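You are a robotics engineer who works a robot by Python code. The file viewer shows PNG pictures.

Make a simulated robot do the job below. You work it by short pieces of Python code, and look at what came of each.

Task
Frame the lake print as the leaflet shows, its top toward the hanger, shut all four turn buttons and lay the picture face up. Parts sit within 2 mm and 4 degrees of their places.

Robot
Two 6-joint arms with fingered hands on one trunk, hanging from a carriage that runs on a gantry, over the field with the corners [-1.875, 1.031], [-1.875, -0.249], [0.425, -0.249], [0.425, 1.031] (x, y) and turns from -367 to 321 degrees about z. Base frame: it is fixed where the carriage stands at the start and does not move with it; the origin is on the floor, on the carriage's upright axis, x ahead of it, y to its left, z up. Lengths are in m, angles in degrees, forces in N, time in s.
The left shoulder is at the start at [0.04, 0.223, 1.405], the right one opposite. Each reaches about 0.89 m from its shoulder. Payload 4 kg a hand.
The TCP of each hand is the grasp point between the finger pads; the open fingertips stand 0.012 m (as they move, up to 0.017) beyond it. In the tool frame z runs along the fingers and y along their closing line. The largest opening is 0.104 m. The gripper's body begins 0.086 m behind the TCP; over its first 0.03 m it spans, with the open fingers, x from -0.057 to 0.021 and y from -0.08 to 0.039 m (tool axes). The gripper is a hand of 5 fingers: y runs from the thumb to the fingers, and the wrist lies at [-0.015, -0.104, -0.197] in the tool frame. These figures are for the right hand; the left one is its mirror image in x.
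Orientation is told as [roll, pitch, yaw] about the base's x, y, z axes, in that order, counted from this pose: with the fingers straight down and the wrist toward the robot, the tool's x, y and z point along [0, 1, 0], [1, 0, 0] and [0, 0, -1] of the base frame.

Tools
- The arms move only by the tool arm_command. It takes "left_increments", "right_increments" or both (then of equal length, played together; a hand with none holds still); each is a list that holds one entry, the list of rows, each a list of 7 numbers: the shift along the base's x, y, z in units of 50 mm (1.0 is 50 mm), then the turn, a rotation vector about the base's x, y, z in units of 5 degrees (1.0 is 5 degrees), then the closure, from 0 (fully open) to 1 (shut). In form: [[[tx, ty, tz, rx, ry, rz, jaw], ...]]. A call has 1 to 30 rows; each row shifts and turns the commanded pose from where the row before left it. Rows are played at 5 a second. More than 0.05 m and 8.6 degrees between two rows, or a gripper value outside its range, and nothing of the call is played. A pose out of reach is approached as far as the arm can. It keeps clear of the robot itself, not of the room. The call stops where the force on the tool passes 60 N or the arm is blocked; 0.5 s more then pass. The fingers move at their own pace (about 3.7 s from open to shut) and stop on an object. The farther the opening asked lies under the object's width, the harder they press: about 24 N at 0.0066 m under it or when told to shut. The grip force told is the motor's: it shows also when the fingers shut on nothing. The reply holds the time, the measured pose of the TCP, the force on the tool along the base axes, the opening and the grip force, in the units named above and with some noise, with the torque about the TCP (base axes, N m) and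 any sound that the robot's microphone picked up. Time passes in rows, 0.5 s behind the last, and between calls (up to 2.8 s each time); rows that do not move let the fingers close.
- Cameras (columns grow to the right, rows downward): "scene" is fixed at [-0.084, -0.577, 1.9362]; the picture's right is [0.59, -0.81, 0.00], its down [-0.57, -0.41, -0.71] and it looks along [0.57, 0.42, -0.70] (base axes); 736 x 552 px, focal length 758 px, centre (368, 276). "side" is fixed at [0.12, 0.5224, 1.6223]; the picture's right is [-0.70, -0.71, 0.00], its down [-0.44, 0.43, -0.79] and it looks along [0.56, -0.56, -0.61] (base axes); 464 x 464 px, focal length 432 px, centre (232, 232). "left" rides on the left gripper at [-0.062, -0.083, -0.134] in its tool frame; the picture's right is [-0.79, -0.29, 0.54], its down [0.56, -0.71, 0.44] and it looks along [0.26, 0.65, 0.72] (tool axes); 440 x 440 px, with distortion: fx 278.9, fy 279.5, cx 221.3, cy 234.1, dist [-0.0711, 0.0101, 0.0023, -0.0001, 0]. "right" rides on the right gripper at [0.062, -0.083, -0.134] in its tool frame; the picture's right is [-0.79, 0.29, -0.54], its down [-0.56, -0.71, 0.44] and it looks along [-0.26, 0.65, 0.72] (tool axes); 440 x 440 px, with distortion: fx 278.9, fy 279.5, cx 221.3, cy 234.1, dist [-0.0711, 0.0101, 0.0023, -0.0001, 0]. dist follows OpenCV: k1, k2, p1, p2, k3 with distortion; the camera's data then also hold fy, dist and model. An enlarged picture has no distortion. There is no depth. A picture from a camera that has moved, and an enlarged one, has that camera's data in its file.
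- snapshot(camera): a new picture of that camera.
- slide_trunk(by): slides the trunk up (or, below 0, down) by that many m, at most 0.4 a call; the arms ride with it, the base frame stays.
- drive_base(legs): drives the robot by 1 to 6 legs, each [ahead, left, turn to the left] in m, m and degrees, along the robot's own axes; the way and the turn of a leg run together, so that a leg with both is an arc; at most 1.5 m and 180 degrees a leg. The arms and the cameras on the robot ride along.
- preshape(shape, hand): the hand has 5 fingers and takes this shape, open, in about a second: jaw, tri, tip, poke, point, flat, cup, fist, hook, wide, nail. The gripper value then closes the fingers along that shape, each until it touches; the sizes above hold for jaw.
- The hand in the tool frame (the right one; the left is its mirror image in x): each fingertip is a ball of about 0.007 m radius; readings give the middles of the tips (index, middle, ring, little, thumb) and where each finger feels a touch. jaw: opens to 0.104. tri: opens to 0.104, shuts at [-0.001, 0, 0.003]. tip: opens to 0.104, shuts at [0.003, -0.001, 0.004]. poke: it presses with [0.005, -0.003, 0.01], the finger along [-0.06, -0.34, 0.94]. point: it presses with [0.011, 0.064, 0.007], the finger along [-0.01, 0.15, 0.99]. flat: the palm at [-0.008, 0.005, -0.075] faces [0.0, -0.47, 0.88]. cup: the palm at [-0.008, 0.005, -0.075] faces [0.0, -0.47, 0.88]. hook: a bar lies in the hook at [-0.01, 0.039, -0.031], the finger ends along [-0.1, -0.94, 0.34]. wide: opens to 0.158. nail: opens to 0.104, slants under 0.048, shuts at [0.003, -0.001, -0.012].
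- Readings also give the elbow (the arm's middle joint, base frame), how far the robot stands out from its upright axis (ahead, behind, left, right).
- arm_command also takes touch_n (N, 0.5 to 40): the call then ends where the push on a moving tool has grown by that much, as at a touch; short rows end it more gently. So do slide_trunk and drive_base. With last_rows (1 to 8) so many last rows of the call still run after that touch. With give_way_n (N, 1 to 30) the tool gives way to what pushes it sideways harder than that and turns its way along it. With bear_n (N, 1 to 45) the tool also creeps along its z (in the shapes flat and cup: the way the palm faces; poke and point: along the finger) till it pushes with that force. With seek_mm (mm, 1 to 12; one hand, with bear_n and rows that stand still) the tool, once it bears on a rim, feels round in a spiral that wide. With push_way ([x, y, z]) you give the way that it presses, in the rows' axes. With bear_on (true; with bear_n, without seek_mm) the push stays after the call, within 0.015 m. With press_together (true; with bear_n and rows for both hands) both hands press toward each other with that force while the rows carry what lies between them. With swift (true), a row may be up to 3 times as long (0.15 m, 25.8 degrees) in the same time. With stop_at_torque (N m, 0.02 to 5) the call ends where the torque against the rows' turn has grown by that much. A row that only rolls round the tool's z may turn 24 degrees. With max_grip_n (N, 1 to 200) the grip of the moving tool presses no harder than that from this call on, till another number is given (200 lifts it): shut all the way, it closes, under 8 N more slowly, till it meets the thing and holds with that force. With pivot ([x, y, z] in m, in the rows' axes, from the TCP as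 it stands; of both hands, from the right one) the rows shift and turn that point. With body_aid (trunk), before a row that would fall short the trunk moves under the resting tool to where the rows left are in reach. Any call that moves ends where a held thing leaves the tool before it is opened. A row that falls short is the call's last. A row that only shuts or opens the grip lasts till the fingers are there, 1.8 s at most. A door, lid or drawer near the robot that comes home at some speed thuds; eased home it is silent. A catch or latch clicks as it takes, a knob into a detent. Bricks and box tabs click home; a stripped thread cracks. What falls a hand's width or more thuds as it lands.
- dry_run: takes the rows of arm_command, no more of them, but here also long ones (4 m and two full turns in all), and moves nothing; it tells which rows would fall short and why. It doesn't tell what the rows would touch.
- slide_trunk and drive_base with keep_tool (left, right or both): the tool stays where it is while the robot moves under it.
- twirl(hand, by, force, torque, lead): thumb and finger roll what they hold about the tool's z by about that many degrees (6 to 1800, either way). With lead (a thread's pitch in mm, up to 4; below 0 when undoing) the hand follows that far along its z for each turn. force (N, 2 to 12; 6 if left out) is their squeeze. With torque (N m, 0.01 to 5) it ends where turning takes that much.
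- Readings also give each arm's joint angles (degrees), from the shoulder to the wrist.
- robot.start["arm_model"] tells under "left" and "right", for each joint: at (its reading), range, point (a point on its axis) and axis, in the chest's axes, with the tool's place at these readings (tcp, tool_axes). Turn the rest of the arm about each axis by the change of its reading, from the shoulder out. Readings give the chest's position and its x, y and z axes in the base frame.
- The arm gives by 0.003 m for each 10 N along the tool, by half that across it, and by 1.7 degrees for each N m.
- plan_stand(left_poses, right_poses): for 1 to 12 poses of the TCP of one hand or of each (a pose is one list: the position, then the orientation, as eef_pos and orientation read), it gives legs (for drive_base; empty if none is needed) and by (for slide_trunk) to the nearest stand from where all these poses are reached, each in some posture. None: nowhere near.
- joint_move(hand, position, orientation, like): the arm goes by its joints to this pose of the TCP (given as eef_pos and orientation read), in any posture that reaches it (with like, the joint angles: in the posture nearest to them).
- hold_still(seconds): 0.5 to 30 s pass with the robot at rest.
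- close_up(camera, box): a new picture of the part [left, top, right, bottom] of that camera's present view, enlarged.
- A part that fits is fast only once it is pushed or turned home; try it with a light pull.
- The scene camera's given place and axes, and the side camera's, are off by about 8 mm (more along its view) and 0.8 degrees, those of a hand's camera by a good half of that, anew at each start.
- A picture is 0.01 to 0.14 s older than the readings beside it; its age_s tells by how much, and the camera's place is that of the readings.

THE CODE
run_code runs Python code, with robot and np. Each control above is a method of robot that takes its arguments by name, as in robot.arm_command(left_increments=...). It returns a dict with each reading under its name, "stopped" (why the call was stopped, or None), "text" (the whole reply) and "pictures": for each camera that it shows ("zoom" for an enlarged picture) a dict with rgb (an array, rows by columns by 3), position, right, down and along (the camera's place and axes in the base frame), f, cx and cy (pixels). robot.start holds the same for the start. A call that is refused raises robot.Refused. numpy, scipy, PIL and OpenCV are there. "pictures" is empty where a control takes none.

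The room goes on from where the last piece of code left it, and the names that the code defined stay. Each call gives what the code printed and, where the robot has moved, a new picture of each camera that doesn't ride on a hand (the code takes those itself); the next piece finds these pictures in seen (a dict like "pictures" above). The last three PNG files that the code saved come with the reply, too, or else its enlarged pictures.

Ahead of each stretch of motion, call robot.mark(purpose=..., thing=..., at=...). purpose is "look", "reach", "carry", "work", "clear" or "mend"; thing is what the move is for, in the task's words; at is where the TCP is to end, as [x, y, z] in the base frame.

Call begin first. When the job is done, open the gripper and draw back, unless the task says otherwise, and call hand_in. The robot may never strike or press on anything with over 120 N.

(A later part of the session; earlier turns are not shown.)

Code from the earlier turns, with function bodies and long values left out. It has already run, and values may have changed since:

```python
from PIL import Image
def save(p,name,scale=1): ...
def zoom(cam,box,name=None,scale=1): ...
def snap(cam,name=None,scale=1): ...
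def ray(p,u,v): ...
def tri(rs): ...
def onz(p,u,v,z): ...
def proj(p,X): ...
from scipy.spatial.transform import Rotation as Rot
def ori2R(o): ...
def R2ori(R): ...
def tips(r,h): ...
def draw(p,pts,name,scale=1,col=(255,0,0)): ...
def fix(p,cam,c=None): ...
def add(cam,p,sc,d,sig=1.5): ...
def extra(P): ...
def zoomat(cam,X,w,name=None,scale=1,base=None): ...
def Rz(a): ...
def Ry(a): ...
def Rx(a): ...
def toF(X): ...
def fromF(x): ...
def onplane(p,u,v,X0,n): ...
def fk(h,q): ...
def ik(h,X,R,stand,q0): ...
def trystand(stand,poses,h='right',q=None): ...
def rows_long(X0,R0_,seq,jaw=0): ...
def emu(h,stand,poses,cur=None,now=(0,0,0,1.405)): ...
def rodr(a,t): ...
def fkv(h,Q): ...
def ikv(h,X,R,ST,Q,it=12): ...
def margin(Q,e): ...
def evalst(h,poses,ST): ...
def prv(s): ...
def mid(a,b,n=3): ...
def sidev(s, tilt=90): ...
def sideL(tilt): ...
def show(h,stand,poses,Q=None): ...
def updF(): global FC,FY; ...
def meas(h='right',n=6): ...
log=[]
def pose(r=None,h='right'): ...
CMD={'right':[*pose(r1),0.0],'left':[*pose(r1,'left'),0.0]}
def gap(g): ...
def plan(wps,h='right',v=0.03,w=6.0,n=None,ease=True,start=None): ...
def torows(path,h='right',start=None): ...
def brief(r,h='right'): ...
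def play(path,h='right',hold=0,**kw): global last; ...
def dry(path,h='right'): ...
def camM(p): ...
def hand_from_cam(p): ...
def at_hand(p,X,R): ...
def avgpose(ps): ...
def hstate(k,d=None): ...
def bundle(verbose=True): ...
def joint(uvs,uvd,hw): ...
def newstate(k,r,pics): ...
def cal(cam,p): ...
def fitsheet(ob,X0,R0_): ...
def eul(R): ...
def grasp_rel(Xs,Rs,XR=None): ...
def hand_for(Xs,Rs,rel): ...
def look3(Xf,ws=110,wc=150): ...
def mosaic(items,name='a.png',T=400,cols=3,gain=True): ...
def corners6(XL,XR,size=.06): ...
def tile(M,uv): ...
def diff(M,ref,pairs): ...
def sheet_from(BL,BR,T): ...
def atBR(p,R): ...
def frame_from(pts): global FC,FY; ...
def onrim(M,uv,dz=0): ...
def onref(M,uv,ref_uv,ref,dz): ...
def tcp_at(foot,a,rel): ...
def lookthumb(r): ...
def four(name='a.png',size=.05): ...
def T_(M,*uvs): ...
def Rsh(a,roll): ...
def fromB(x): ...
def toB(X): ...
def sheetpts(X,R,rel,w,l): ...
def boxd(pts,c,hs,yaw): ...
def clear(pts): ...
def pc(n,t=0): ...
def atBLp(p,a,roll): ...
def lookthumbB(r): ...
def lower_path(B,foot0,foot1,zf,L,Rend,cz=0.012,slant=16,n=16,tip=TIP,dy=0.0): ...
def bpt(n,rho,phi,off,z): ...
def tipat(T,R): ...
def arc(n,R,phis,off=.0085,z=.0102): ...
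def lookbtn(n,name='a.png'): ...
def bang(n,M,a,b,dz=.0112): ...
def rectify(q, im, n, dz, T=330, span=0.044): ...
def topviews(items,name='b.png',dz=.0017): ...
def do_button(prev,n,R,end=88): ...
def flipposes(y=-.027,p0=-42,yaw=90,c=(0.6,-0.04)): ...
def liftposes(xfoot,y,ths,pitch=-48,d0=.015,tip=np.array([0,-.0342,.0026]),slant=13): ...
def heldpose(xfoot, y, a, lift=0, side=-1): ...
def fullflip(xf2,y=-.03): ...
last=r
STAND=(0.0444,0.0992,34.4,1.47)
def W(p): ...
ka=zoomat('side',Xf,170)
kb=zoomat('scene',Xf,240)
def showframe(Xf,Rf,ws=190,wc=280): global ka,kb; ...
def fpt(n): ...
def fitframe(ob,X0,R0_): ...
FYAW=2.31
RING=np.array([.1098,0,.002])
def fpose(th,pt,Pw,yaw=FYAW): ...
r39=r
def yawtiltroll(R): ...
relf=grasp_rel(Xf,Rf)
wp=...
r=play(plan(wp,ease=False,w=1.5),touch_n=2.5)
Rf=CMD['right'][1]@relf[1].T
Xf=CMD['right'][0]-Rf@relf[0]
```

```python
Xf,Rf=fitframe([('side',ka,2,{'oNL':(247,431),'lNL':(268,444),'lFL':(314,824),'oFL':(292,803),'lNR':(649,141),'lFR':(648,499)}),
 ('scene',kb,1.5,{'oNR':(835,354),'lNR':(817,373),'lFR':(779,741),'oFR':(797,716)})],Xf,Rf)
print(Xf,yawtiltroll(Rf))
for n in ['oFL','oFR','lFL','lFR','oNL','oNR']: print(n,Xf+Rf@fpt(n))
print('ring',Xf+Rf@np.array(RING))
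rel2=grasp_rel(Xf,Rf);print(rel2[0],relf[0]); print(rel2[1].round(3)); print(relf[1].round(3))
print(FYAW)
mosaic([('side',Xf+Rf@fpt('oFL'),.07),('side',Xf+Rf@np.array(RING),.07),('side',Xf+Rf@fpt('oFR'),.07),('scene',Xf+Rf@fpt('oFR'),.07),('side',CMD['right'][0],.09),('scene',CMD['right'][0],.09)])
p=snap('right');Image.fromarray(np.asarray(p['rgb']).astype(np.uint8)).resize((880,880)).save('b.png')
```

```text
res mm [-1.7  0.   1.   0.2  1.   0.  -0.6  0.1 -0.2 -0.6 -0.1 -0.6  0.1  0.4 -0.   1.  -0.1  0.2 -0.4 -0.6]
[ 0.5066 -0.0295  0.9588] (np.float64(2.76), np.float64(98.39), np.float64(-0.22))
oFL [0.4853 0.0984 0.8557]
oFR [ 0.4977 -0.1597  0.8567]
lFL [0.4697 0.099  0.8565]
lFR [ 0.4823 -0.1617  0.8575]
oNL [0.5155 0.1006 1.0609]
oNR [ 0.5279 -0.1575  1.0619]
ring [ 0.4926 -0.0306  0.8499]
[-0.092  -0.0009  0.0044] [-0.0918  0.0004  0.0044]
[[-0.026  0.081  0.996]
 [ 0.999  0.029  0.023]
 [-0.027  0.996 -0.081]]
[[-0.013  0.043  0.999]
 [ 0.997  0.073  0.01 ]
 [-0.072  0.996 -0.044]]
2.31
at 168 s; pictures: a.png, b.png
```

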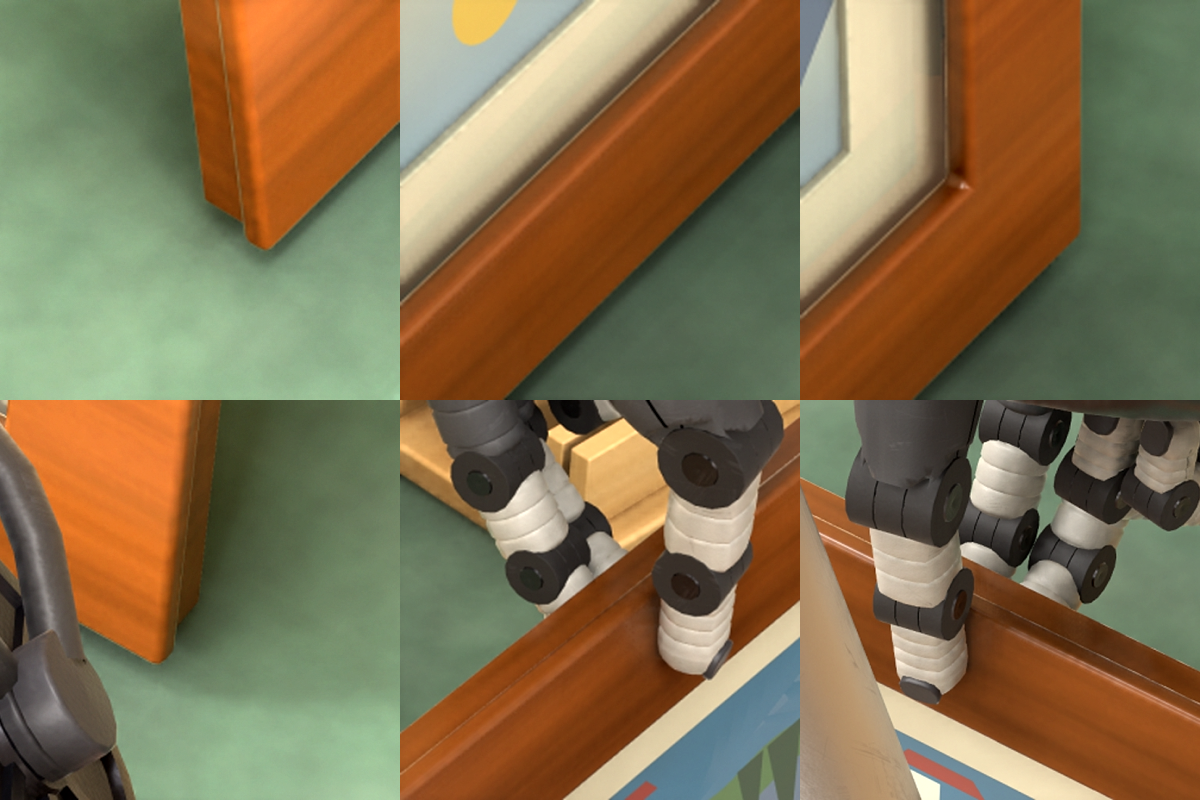

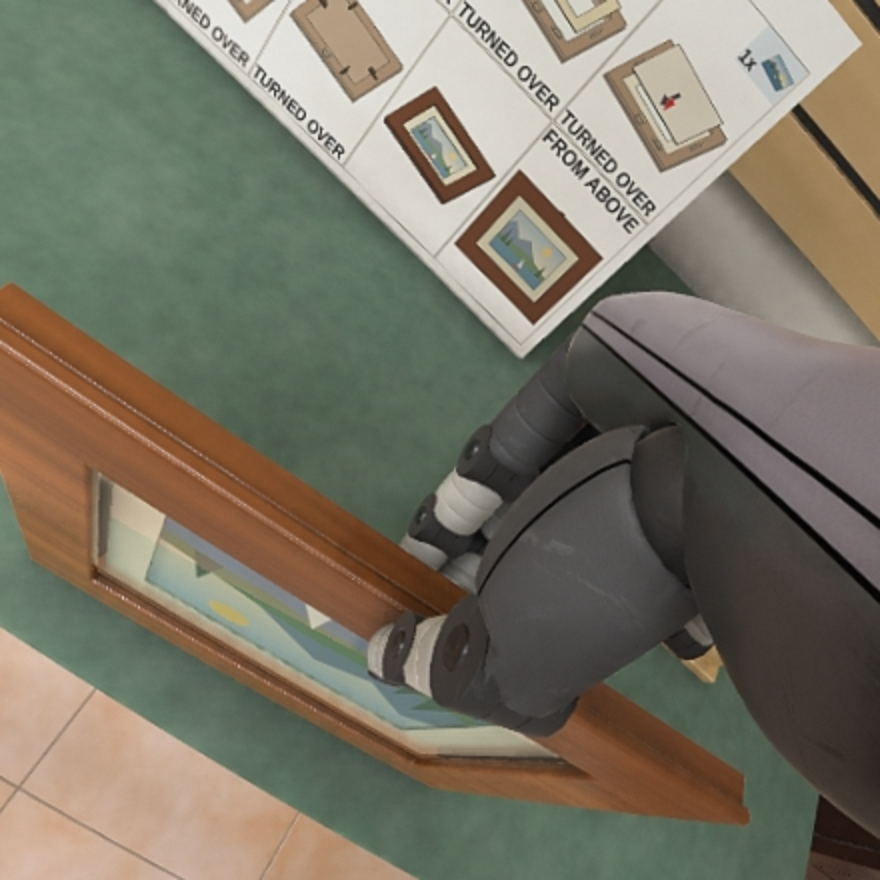

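```python
r=robot.hold_still(seconds=0.6);print(r['right_contact_force'],r['right_moment'])
print([l for l in r['text'].split('\n') if 'mean' in l])
import types
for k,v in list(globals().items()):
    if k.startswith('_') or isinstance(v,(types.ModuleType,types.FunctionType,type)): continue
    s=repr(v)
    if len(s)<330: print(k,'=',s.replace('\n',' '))
for r_ in log[-8:]: print(r_['t'],r_['right_eef_pos'],r_['right_orientation'],r_['right_contact_force'],r_['right_moment'],r_['stopped'])
```

```text
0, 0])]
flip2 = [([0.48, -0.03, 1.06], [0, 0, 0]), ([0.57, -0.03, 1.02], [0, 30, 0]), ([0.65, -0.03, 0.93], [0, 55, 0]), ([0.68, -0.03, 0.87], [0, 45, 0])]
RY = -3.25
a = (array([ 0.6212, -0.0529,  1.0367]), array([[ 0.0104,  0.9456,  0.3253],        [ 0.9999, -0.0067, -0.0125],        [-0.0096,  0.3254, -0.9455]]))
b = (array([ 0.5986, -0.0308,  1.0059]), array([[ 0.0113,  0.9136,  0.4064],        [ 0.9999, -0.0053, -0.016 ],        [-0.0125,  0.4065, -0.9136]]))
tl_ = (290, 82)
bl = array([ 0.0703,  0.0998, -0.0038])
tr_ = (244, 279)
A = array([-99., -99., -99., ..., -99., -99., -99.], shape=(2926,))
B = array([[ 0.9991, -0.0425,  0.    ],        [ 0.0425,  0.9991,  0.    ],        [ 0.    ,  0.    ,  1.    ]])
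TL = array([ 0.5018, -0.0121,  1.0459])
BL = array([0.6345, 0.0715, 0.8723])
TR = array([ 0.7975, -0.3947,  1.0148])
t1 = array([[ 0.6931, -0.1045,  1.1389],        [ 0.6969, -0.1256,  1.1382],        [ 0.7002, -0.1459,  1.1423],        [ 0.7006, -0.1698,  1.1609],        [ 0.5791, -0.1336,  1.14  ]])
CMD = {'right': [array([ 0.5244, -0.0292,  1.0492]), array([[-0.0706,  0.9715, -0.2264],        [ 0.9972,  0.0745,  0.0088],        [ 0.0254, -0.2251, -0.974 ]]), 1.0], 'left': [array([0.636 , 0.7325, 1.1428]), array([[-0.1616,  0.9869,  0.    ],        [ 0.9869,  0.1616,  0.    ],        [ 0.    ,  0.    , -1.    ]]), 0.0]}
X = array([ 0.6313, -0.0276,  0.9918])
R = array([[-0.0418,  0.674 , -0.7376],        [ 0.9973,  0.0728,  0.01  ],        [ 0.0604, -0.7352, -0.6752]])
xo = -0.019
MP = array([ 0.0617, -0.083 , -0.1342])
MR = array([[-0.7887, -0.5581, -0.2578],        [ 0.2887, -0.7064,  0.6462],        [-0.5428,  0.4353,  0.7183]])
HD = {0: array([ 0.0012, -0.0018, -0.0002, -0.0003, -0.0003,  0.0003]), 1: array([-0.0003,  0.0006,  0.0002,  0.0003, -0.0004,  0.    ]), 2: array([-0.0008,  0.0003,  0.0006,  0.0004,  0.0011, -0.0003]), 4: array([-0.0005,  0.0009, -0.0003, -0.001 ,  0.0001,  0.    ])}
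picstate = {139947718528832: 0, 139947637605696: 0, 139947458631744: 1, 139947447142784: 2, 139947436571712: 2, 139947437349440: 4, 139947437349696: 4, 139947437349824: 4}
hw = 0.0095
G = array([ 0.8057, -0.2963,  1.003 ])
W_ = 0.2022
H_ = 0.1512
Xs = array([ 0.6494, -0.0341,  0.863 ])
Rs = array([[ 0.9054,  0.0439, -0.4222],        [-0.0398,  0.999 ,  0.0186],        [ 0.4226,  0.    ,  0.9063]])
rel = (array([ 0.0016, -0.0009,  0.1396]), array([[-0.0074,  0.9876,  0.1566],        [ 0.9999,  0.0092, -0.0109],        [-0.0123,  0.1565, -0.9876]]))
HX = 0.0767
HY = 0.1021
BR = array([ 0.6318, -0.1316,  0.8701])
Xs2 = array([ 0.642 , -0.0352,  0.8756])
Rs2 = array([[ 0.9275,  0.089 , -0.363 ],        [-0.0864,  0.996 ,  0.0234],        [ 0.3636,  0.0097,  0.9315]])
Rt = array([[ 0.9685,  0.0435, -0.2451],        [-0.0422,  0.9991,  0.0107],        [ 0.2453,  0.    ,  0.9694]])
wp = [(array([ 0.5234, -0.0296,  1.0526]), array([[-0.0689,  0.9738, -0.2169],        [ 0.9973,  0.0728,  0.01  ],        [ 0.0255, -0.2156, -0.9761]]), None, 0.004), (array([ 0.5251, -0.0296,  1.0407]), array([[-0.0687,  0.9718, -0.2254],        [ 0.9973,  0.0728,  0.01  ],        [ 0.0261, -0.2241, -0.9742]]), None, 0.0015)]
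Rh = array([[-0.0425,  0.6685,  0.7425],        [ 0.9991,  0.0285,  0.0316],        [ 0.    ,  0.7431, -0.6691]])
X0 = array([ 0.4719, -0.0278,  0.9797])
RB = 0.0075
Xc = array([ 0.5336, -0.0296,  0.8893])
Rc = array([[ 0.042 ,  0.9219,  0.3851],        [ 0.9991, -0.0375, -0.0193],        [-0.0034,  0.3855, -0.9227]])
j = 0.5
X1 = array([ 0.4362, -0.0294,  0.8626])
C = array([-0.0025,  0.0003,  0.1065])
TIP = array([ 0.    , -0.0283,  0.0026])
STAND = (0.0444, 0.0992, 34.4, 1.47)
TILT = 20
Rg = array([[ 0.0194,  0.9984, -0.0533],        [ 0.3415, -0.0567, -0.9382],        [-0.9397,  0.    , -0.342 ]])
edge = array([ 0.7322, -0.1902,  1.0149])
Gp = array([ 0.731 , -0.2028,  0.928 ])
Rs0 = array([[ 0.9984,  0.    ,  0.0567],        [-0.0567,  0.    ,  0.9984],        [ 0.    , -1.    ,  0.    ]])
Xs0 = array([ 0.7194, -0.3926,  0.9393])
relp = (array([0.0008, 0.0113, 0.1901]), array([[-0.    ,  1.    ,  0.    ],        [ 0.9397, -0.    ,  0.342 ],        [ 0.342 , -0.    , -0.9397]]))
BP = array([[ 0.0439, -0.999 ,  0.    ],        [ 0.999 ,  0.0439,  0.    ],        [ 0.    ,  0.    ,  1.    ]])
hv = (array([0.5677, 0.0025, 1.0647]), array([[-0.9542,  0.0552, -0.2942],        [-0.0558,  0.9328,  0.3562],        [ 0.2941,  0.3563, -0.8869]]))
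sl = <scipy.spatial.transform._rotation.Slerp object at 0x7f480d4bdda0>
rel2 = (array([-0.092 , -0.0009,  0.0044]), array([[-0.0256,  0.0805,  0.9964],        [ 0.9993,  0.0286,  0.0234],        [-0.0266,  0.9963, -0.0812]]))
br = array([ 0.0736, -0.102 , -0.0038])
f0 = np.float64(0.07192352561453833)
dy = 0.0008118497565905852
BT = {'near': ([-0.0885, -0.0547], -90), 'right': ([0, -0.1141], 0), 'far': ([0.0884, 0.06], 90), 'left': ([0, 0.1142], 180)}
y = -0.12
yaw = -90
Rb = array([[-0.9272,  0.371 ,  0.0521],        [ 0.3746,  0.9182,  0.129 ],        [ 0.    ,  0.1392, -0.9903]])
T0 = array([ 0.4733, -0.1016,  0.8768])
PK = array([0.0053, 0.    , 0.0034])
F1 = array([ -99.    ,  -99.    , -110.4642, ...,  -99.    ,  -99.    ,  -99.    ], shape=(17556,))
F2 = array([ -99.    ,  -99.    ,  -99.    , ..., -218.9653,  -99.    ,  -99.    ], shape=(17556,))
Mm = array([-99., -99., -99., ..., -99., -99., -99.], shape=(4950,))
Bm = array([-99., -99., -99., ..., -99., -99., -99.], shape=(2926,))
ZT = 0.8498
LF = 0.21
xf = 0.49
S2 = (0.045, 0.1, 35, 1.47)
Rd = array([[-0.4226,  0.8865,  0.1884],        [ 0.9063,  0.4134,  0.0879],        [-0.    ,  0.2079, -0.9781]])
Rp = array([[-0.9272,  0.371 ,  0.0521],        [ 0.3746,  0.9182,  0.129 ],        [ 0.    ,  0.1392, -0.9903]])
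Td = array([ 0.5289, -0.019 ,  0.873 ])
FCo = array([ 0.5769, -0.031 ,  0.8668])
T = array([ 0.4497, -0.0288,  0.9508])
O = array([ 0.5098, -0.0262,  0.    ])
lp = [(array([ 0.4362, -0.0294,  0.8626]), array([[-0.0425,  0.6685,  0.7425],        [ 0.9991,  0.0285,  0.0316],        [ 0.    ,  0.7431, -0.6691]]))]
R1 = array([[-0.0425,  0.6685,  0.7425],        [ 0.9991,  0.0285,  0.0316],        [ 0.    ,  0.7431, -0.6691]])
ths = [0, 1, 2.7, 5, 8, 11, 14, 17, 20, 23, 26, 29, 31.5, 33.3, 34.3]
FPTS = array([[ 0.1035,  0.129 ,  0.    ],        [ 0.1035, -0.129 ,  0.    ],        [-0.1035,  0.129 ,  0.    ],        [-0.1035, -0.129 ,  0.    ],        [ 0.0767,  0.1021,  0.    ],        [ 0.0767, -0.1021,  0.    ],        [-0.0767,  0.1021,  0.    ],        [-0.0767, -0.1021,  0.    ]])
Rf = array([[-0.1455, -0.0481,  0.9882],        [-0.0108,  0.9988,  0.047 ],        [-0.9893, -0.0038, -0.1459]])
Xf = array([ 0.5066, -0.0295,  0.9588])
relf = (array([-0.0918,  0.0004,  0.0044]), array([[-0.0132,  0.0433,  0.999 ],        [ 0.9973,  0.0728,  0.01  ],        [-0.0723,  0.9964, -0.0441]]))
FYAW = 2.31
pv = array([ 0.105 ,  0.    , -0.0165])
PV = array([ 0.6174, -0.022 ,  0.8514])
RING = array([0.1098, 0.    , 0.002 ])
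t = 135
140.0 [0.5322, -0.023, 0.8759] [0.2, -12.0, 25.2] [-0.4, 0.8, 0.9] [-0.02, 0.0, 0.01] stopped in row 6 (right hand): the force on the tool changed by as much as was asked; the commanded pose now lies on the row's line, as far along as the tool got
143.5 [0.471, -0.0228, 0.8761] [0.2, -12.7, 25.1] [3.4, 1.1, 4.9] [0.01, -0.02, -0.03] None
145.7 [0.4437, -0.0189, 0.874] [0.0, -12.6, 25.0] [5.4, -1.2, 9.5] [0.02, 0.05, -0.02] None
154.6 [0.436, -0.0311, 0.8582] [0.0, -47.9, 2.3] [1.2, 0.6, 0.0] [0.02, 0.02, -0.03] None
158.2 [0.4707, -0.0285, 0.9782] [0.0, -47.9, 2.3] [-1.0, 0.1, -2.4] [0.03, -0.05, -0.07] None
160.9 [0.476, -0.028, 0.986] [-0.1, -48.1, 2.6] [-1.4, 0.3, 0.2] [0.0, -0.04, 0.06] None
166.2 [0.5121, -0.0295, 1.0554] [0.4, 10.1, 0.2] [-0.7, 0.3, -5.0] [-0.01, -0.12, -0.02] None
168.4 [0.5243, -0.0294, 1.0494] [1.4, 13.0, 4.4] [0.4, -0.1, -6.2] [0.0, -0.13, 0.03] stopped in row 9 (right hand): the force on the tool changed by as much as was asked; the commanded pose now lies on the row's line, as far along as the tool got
at 169 s; pictures: scene, side
```

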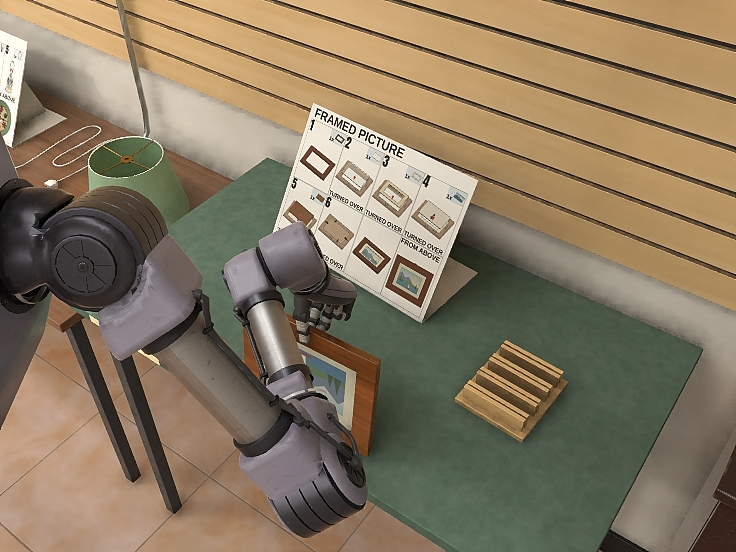

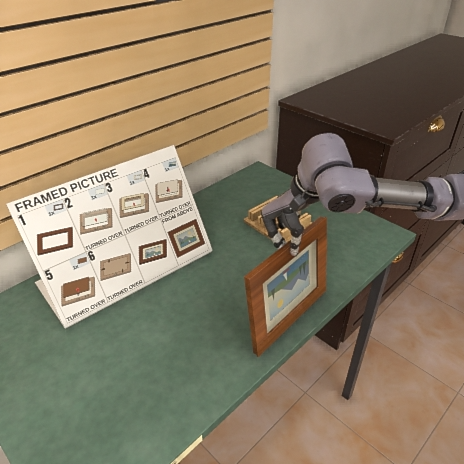

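```python
print([l for l in r['text'].split('\n') if l.startswith('right') or 'mean' in l])
foot=Xf+Rf@RING
for t in [98.4,105,115,125,135,140]:
    X,R=hand_for(*fpose(t,RING,foot,2.76),rel2);print(t,X,R2ori(R))
```

```text
['left_mean force: [0.28, 0.37, -0.03]', 'right_eef_pos: [0.5243, -0.0294, 1.0495]', 'right_orientation: [1.6, 13.0, 4.5]', 'right_contact_force: [0.7, -0.4, -6.2]', 'right_mean force: [0.21, -0.03, -4.97]', 'right_moment: [0.01, -0.11, 0.0]', 'right_finger_gap: 0.0036', 'right_grip_force: 24.1', 'right_shape: tri', 'right_fingertips: [[0.005, 0.0005, 0.0039], [-0.0104, -0.0012, 0.0016], [-0.0268, -0.0043, -0.0659], [-0.0433, -0.0065, -0.0696], [-0.001, -0.0252, 0.0033]]', 'right_touch: [[0.0054, -0.0043, 0.0028], [-0.0099, -0.0048, 0.0025], -, -, [0.0, -0.0207, 0.0029]]', 'right_joint angles: [-23.0, 34.2, 0.0, 133.3, 13.8, -88.0, 52.2]', 'right_elbow: [0.2422, -0.2665, 1.1957]']
98.4 [ 0.5245 -0.03    1.0492] [ 1.7208 13.015   4.4427]
105 [ 0.5472 -0.0289  1.0442] [ 1.9261 19.612   4.5005]
115 [ 0.58   -0.0273  1.0318] [ 2.2737 29.6071  4.6458]
125 [ 0.6103 -0.0259  1.0138] [ 2.6986 39.601   4.888 ]
135 [ 0.6369 -0.0246  0.9909] [ 3.2686 49.5928  5.2897]
140 [ 0.6486 -0.024   0.9778] [ 3.6489 54.5874  5.5901]
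at 169 s; pictures: none, as the robot has not moved
```

```python
relf=grasp_rel(Xf,Rf)
def arc(t,dz,foot=foot,R0=Rf,X0=Xf,t0=98.39):
    ax=R0[:,1].copy();ax[2]=0;ax/=np.linalg.norm(ax)
    Q=Rot.from_rotvec(ax*np.radians(t-t0)).as_matrix()
    return foot+Q@(X0-foot)+[0,0,dz],Q@R0
wp=[(*hand_for(*arc(99.4,-.0014),relf),None,.002),(*hand_for(*arc(103,-.0016),relf),None,.006),(*hand_for(*arc(108,-.0016),relf),None,.006)]
robot.mark(purpose='carry',thing='framed picture',at=[0.62,-0.026,1.0])
r=play(plan(wp),hold=3)
print(r['right_mean force'],r['right_moment'],r['right_fingertips'],r['right_touch'])
Xp,Rp_=arc(108,-.0016)
showframe(Xp,Rp_)
```

```text
t 171.7 stop None pos [0.5566, -0.0263, 1.0404] ori [1.8, 22.2, 4.4] F [1.1, 0.2, -0.9] M [-0.02, -0.06, -0.04] gap 0.0036 grip 23.7 q [-12.5, 37.4, 0.0, 123.8, 27.3, -93.9, 49.6]
    left_mean force [0.14, -0.32, -0.26]
    right_mean force [0.73, -0.41, -1.06]
    right_touch [[0.0051, -0.004, 0.0024], [-0.0106, -0.0063, 0.0033], None, None, [-0.0003, -0.0208, 0.0026]]
    right joints allow a turn about the tool's z of [30.0, -120.0]
   err mm [-0.6  1.3  0.9]
[0.73, -0.41, -1.06] [-0.02, -0.06, -0.04] [[0.005, 0.0005, 0.0039], [-0.0104, -0.0012, 0.0016], [-0.0268, -0.0043, -0.0659], [-0.0433, -0.0065, -0.0696], [-0.001, -0.0252, 0.0033]] [[0.0051, -0.004, 0.0024], [-0.0106, -0.0063, 0.0033], None, None, [-0.0003, -0.0208, 0.0026]]
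at 172 s; pictures: scene, side, b.png, c.png
```

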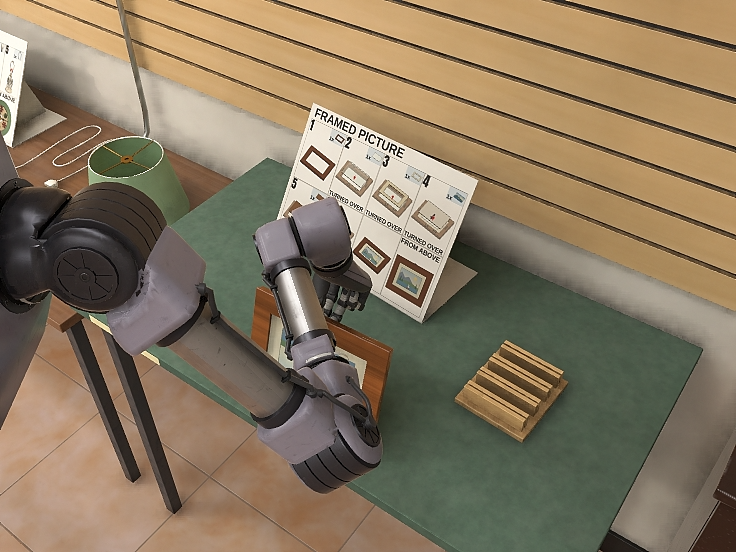

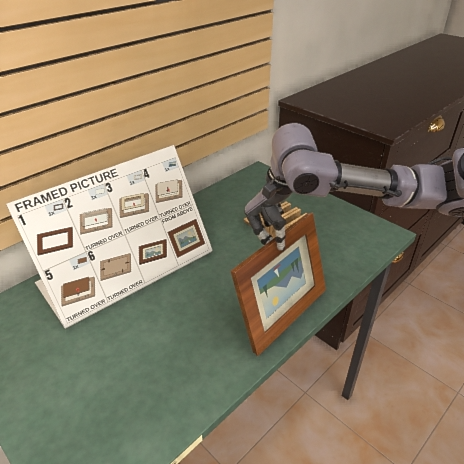

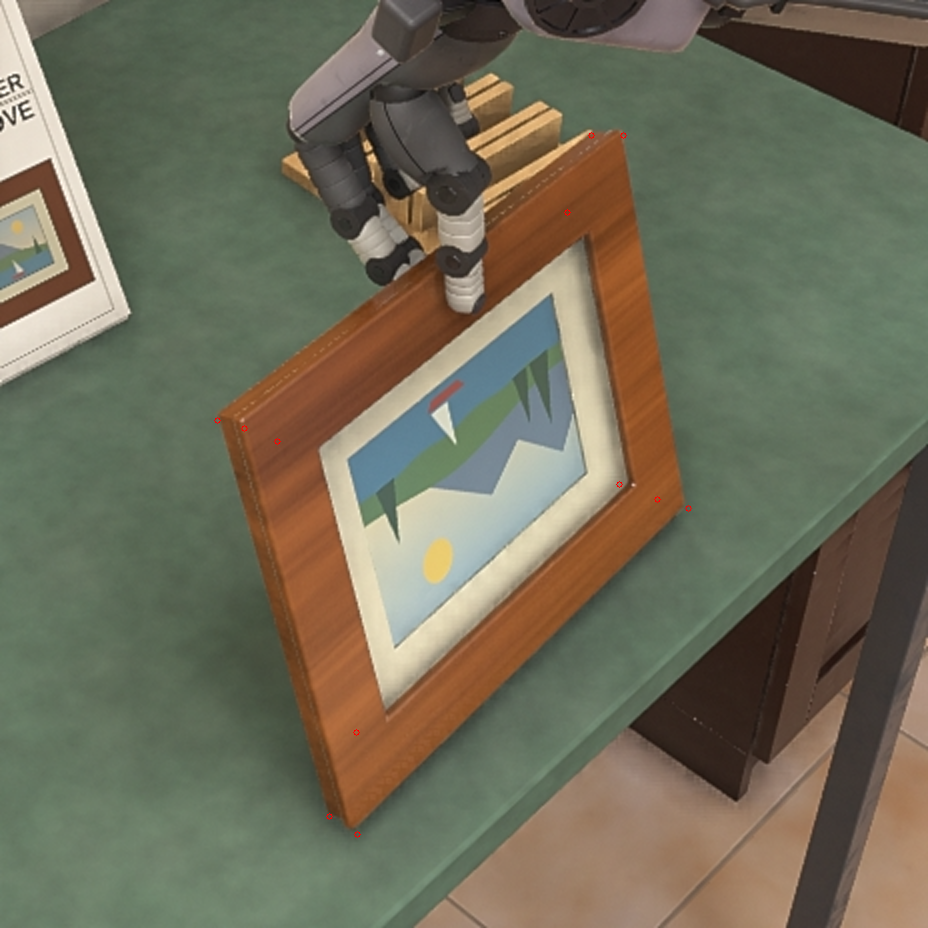

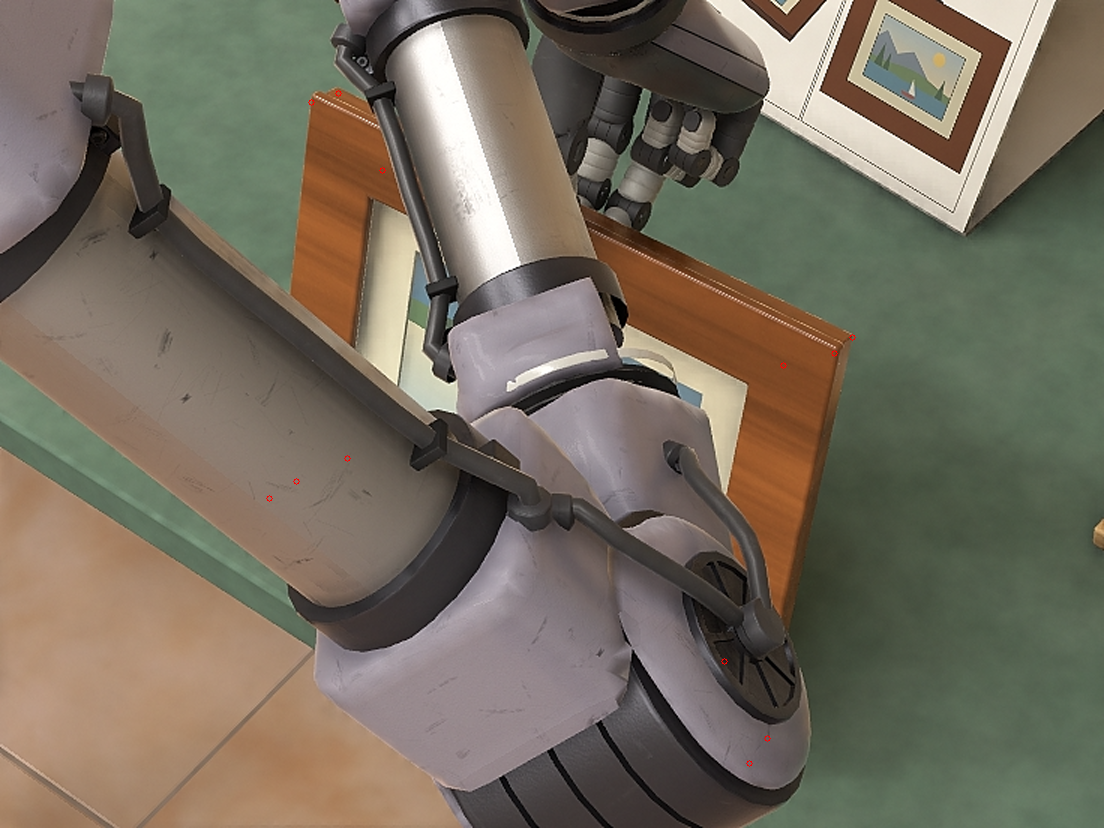

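```python
Xh,Rh=pose(r)
q=fix(ka,'side')
def intool(uv,xp):
    o,d=ray(q,uv[0]/2,uv[1]/2);o=Rh.T@(o-Xh);d=Rh.T@d;return o+d*(xp-o[0])/d[0]
for n,uv,xp in [('DIP',(378,270),.0145),('PIP',(341,224),.0175),('thIP',(455,262),.009),('thMP',(450,190),.011)]:
    print(n,intool(uv,xp))
# tips seen at other openings
seenj={}
for r_ in log:
    if r_.get('right_shape') in('tri','jaw','tip'): seenj[(r_['right_shape'],round(r_['right_finger_gap'],3))]=r_['right_fingertips']
for k in sorted(seenj): print(k,seenj[k][0],seenj[k][1],seenj[k][2],seenj[k][4])
mosaic([('side',Xh+Rh@[0,.02,-.04],.14),('scene',Xh+Rh@[0,.02,-.04],.14)],T=600,cols=2)
```

```text
DIP [ 0.0145  0.0056 -0.0146]
PIP [ 0.0175  0.0169 -0.0372]
thIP [ 0.009  -0.0341 -0.0195]
thMP [ 0.011  -0.0434 -0.0544]
('jaw', 0.0) [0.0056, 0.0059, 0.004] [-0.01, 0.0051, 0.0041] [-0.026, 0.0031, -0.0002] [0.0, -0.0057, 0.0023]
('jaw', 0.009) [0.0064, 0.0125, 0.0032] [-0.0096, 0.0121, 0.0041] [-0.0278, 0.0118, -0.0004] [-0.0002, -0.0129, 0.0028]
('jaw', 0.013) [0.0071, 0.0141, 0.0036] [-0.0094, 0.0139, 0.0035] [-0.0269, 0.0131, 0.0005] [0.0002, -0.0159, 0.0028]
('jaw', 0.04) [0.0073, 0.0274, 0.0043] [-0.0104, 0.0266, 0.0047] [-0.0277, 0.027, -0.0004] [0.0003, -0.028, 0.0027]
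('jaw', 0.041) [0.0085, 0.0261, 0.0029] [-0.0104, 0.0266, 0.0047] [-0.0277, 0.027, -0.0004] [-0.0001, -0.0287, 0.0033]
('tri', 0.0) [0.006, 0.0057, 0.0038] [-0.0098, 0.0059, 0.0047] [-0.0271, -0.0031, -0.0657] [0.0013, -0.0062, 0.0021]
('tri', 0.004) [0.005, 0.0005, 0.0039] [-0.0104, -0.0012, 0.0016] [-0.0268, -0.0043, -0.0659] [-0.001, -0.0252, 0.0033]
('tri', 0.006) [0.005, 0.0005, 0.0039] [-0.0098, 0.0001, 0.0024] [-0.0255, -0.0071, -0.0619] [0.0, -0.025, 0.0028]
('tri', 0.01) [0.0068, 0.0125, 0.0033] [-0.0098, 0.0117, 0.0032] [-0.0265, -0.0067, -0.0562] [0.0006, -0.0132, 0.003]
('tri', 0.012) [0.0073, 0.0135, 0.0041] [-0.0096, 0.0146, 0.0039] [-0.0257, -0.0071, -0.0542] [0.0003, -0.0148, 0.0044]
('tri', 0.013) [0.0071, 0.0135, 0.0039] [-0.0103, 0.0145, 0.0038] [-0.0262, -0.0065, -0.0549] [-0.0004, -0.0155, 0.0027]
('tri', 0.014) [0.0067, 0.0142, 0.0046] [-0.0102, 0.0141, 0.0021] [-0.026, -0.008, -0.0559] [0.0, -0.0165, 0.0033]
('tri', 0.038) [0.0084, 0.0268, 0.0038] [-0.0097, 0.0265, 0.0038] [-0.026, -0.008, -0.0559] [-0.0003, -0.026, 0.0029]
('tri', 0.039) [0.0084, 0.0268, 0.0038] [-0.0097, 0.0265, 0.0038] [-0.026, -0.008, -0.0559] [-0.0002, -0.0283, 0.002]
('tri', 0.04) [0.0083, 0.0268, 0.0032] [-0.0094, 0.0273, 0.0044] [-0.0258, -0.007, -0.0561] [-0.0001, -0.0283, 0.0028]
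('tri', 0.041) [0.0083, 0.0268, 0.0032] [-0.0094, 0.0273, 0.0044] [-0.0258, -0.007, -0.0561] [0.0002, -0.0282, 0.0029]
('tri', 0.052) [0.0089, 0.0328, 0.0043] [-0.0099, 0.0329, 0.0038] [-0.0254, -0.0074, -0.0545] [0.0005, -0.0344, 0.0028]
at 172 s; pictures: a.png
```

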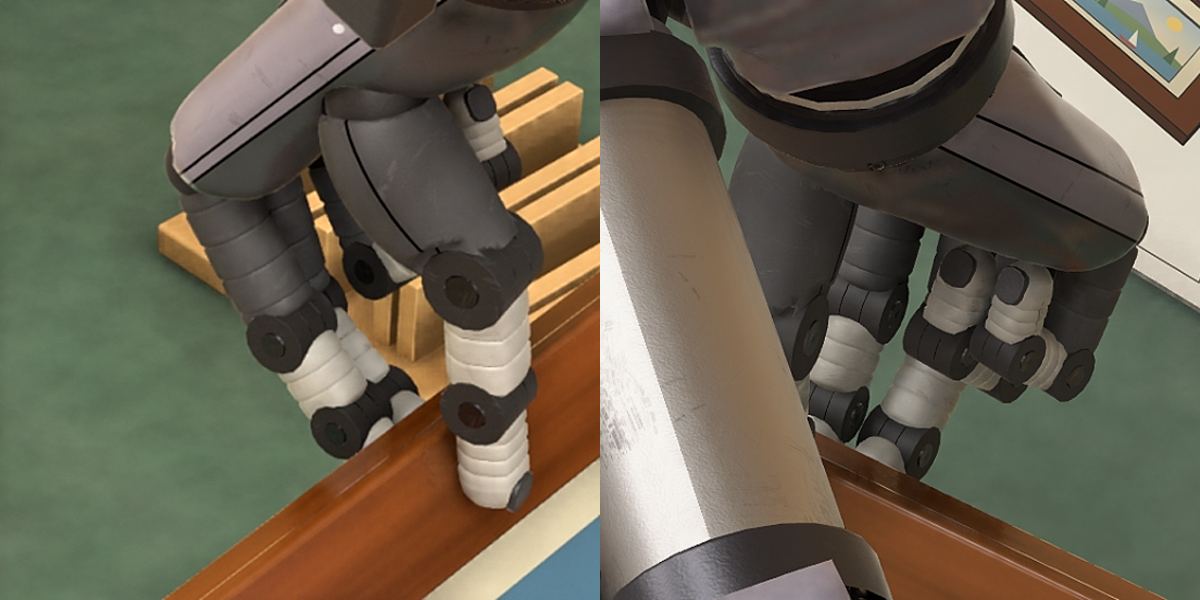

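```python
wp=[(*hand_for(*arc(t,-.0016),relf),None,.009) for t in (112,116,120,124,128)]
pth=plan(wp);print(len(pth),dry(pth))
r=play(pth,hold=2)
print(r['right_mean force'],r['right_moment'],r['right_fingertips'],r['right_touch'])
Xp,Rp_=arc(128,-.0006)
showframe(Xp,Rp_)
```

```text
10 every row is in reach
t 174.2 stop None pos [0.6182, -0.0252, 1.0049] ori [2.5, 42.5, 4.9] F [1.0, 0.3, -1.7] M [0.0, 0.0, 0.0] gap 0.0036 grip 23.8 q [12.2, 30.5, 0.0, 89.8, 35.1, -105.8, 32.1]
    left_mean force [0.15, -0.04, -0.13]
    right_mean force [1.63, 0.08, -1.25]
    right_touch [[0.0056, -0.0041, 0.0031], [-0.0094, -0.0055, 0.0021], None, None, [0.0001, -0.0218, 0.0036]]
    right joints allow a turn about the tool's z of [20.0, -90.0]
   err mm [-0.4 -0.5 -1. ]
[1.63, 0.08, -1.25] [0.0, 0.0, 0.0] [[0.005, 0.0005, 0.0039], [-0.0104, -0.0012, 0.0016], [-0.0268, -0.0043, -0.0659], [-0.0433, -0.0065, -0.0696], [0.0009, -0.0254, 0.0024]] [[0.0056, -0.0041, 0.0031], [-0.0094, -0.0055, 0.0021], None, None, [0.0001, -0.0218, 0.0036]]
at 174 s; pictures: scene, side, b.png, c.png
```

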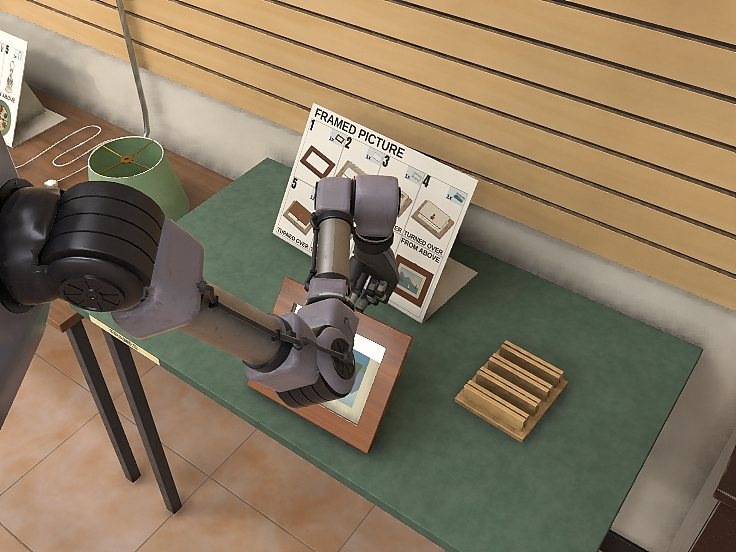

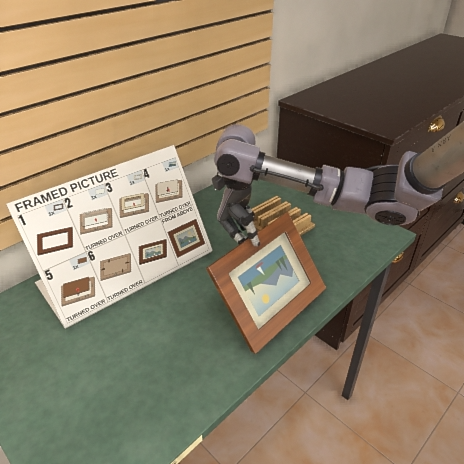

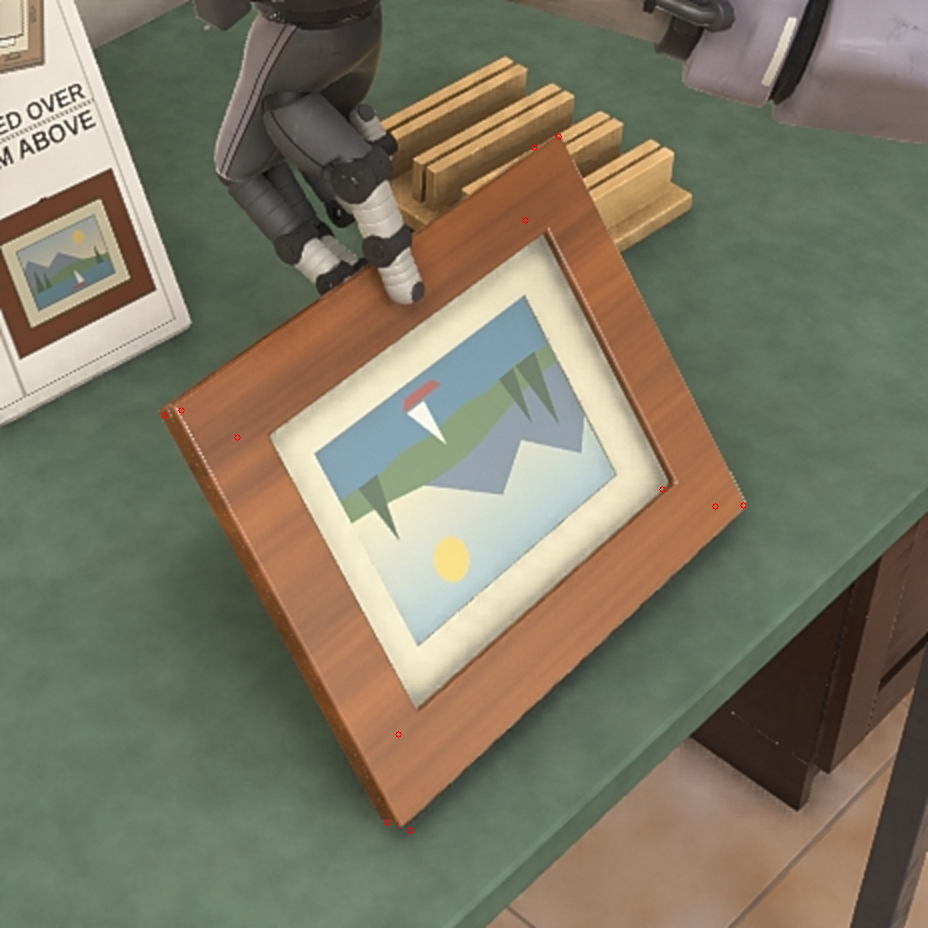

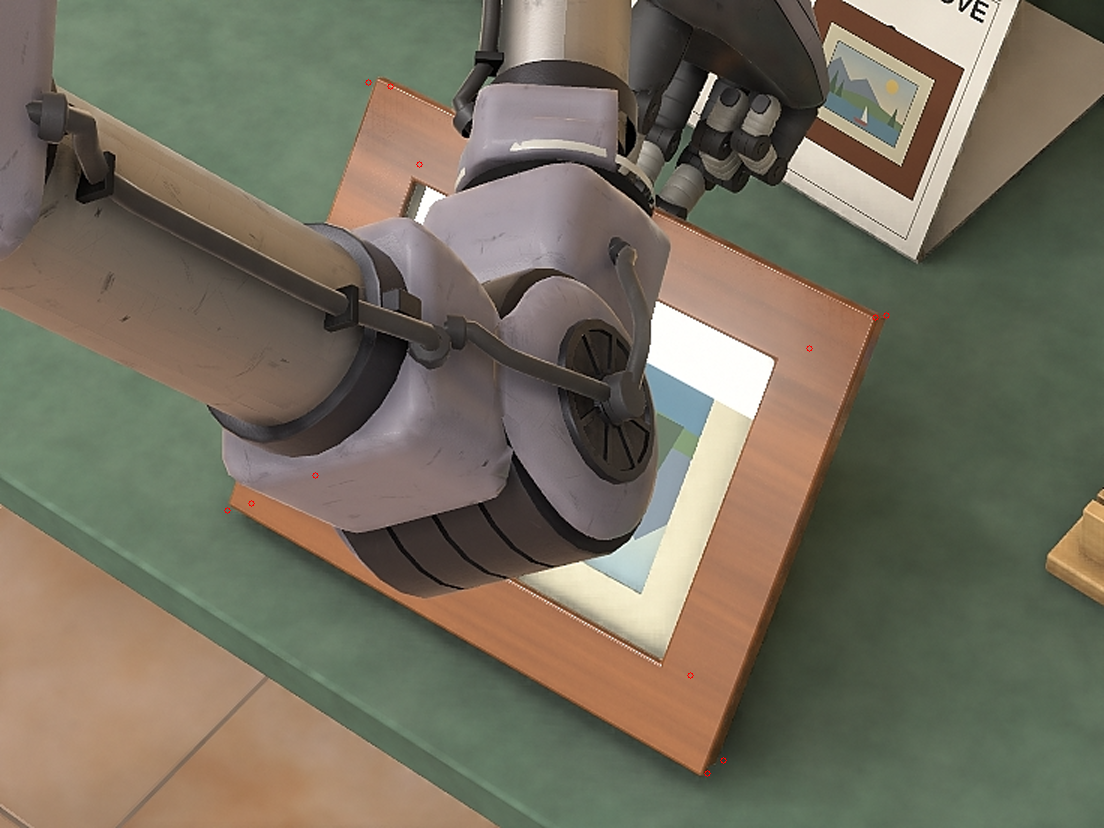

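```python
Xf,Rf=fitframe([('side',ka,2,{'lNL':(172,404),'lFL':(402,827),'lNR':(556,135),'lFR':(745,501)}),
 ('scene',kb,1.5,{'lNL':(378,78),'lNR':(874,318),'oNR':(886,316),'lFR':(702,775),'lFL':(229,505)})],Xp,Rp_)
print(Xf,yawtiltroll(Rf))
for n in ['oFL','oFR','oNL','oNR']: print(n,Xf+Rf@fpt(n))
print('ring',Xf+Rf@RING)
print('tips in frame',(tips(r,'right')-Xf)@Rf)
Xh,Rh=pose(r)
mm=mosaic([('side',Xh+Rh@[0,.02,-.03],.12),('scene',Xh+Rh@[0,.02,-.03],.12)],T=600,cols=2)
p=snap('right');Image.fromarray(np.asarray(p['rgb']).astype(np.uint8)).resize((880,880)).save('b.png')
```

```text
res mm [-0.2  0.8  0.3 -0.2  0.8 -0.3  0.4  1.7 -0.2 -0.1  0.9 -1.   0.4 -0.2  0.1 -0.6  0.2 -0.1]
[ 0.559  -0.0272  0.9379] (np.float64(1.62), np.float64(128.88), np.float64(-0.72))
oFL [0.4903 0.0991 0.8555]
oFR [ 0.4976 -0.1592  0.8588]
oNL [0.6204 0.1048 1.017 ]
oNR [ 0.6277 -0.1535  1.0202]
ring [ 0.4917 -0.0302  0.8512]
tips in frame [[-0.0855  0.0045  0.004 ]
 [-0.0876 -0.011   0.0032]
 [-0.1549 -0.0285  0.0053]
 [-0.1584 -0.0451  0.0042]
 [-0.0886 -0.0009 -0.0215]]
at 174 s; pictures: a.png, b.png
```

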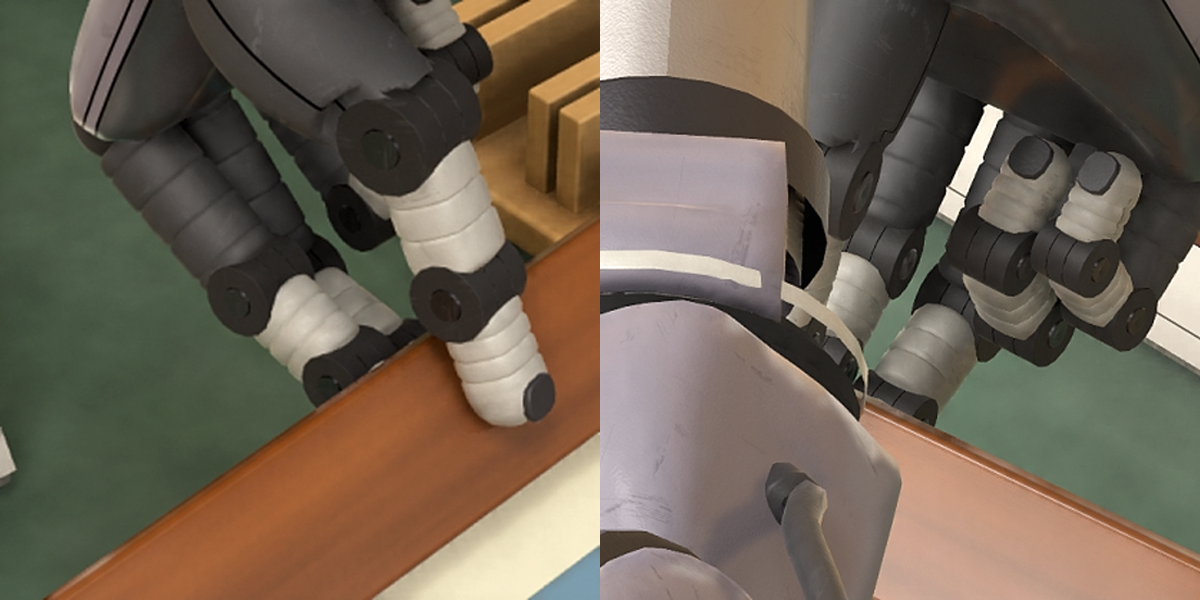

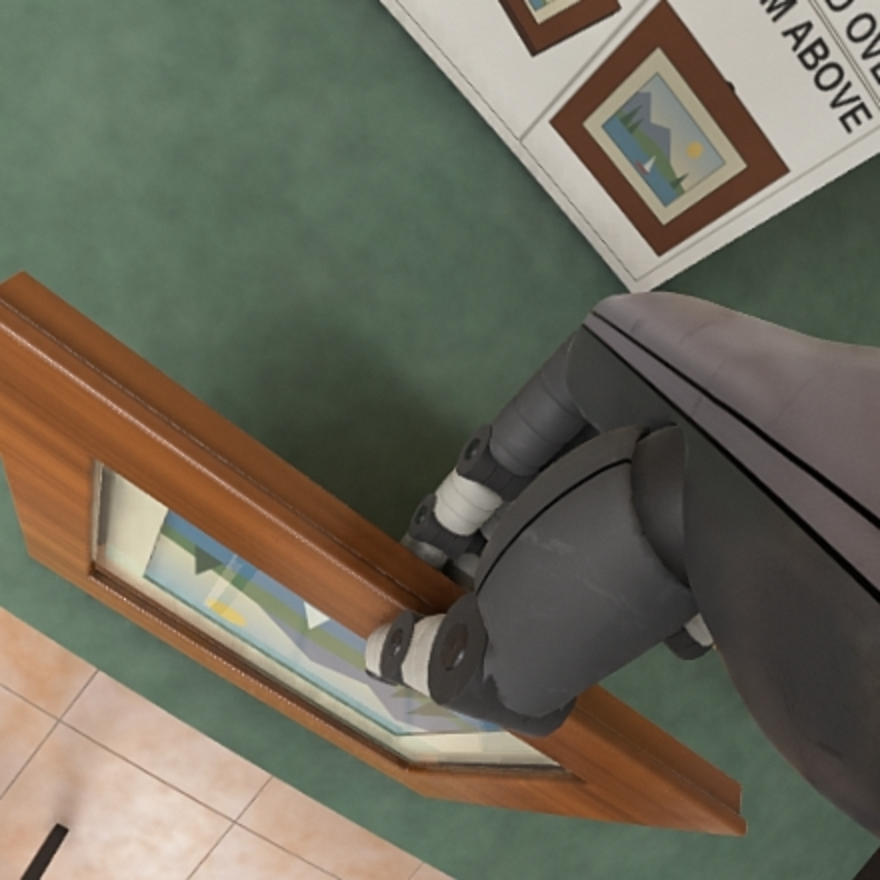

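```python
def tri2(obs):
    A=np.zeros((3,3));b=np.zeros(3)
    for o,d in obs:
        P=np.eye(3)-np.outer(d,d);A+=P;b+=P@o
    X=np.linalg.solve(A,b);return X,[round(float(np.linalg.norm(np.cross(X-o,d)))*1000,1) for o,d in obs]
qs=fix(mm[0],'side');qr=fix(p,'right')
for n,u1,u2 in [('PIP',(237,302),(475,447)),('DIP',(325,387),(421,513))]:
    Y,e=tri2([ray(qs,*u1),ray(qr,u2[0]/2,u2[1]/2)]);print(n,Rh.T@(Y-Xh),e)
```

```text
PIP [ 0.0162  0.0179 -0.0371] [0.5, 0.5]
DIP [ 0.0151  0.0075 -0.0143] [0.1, 0.1]
at 174 s; pictures: none, as the robot has not moved
```

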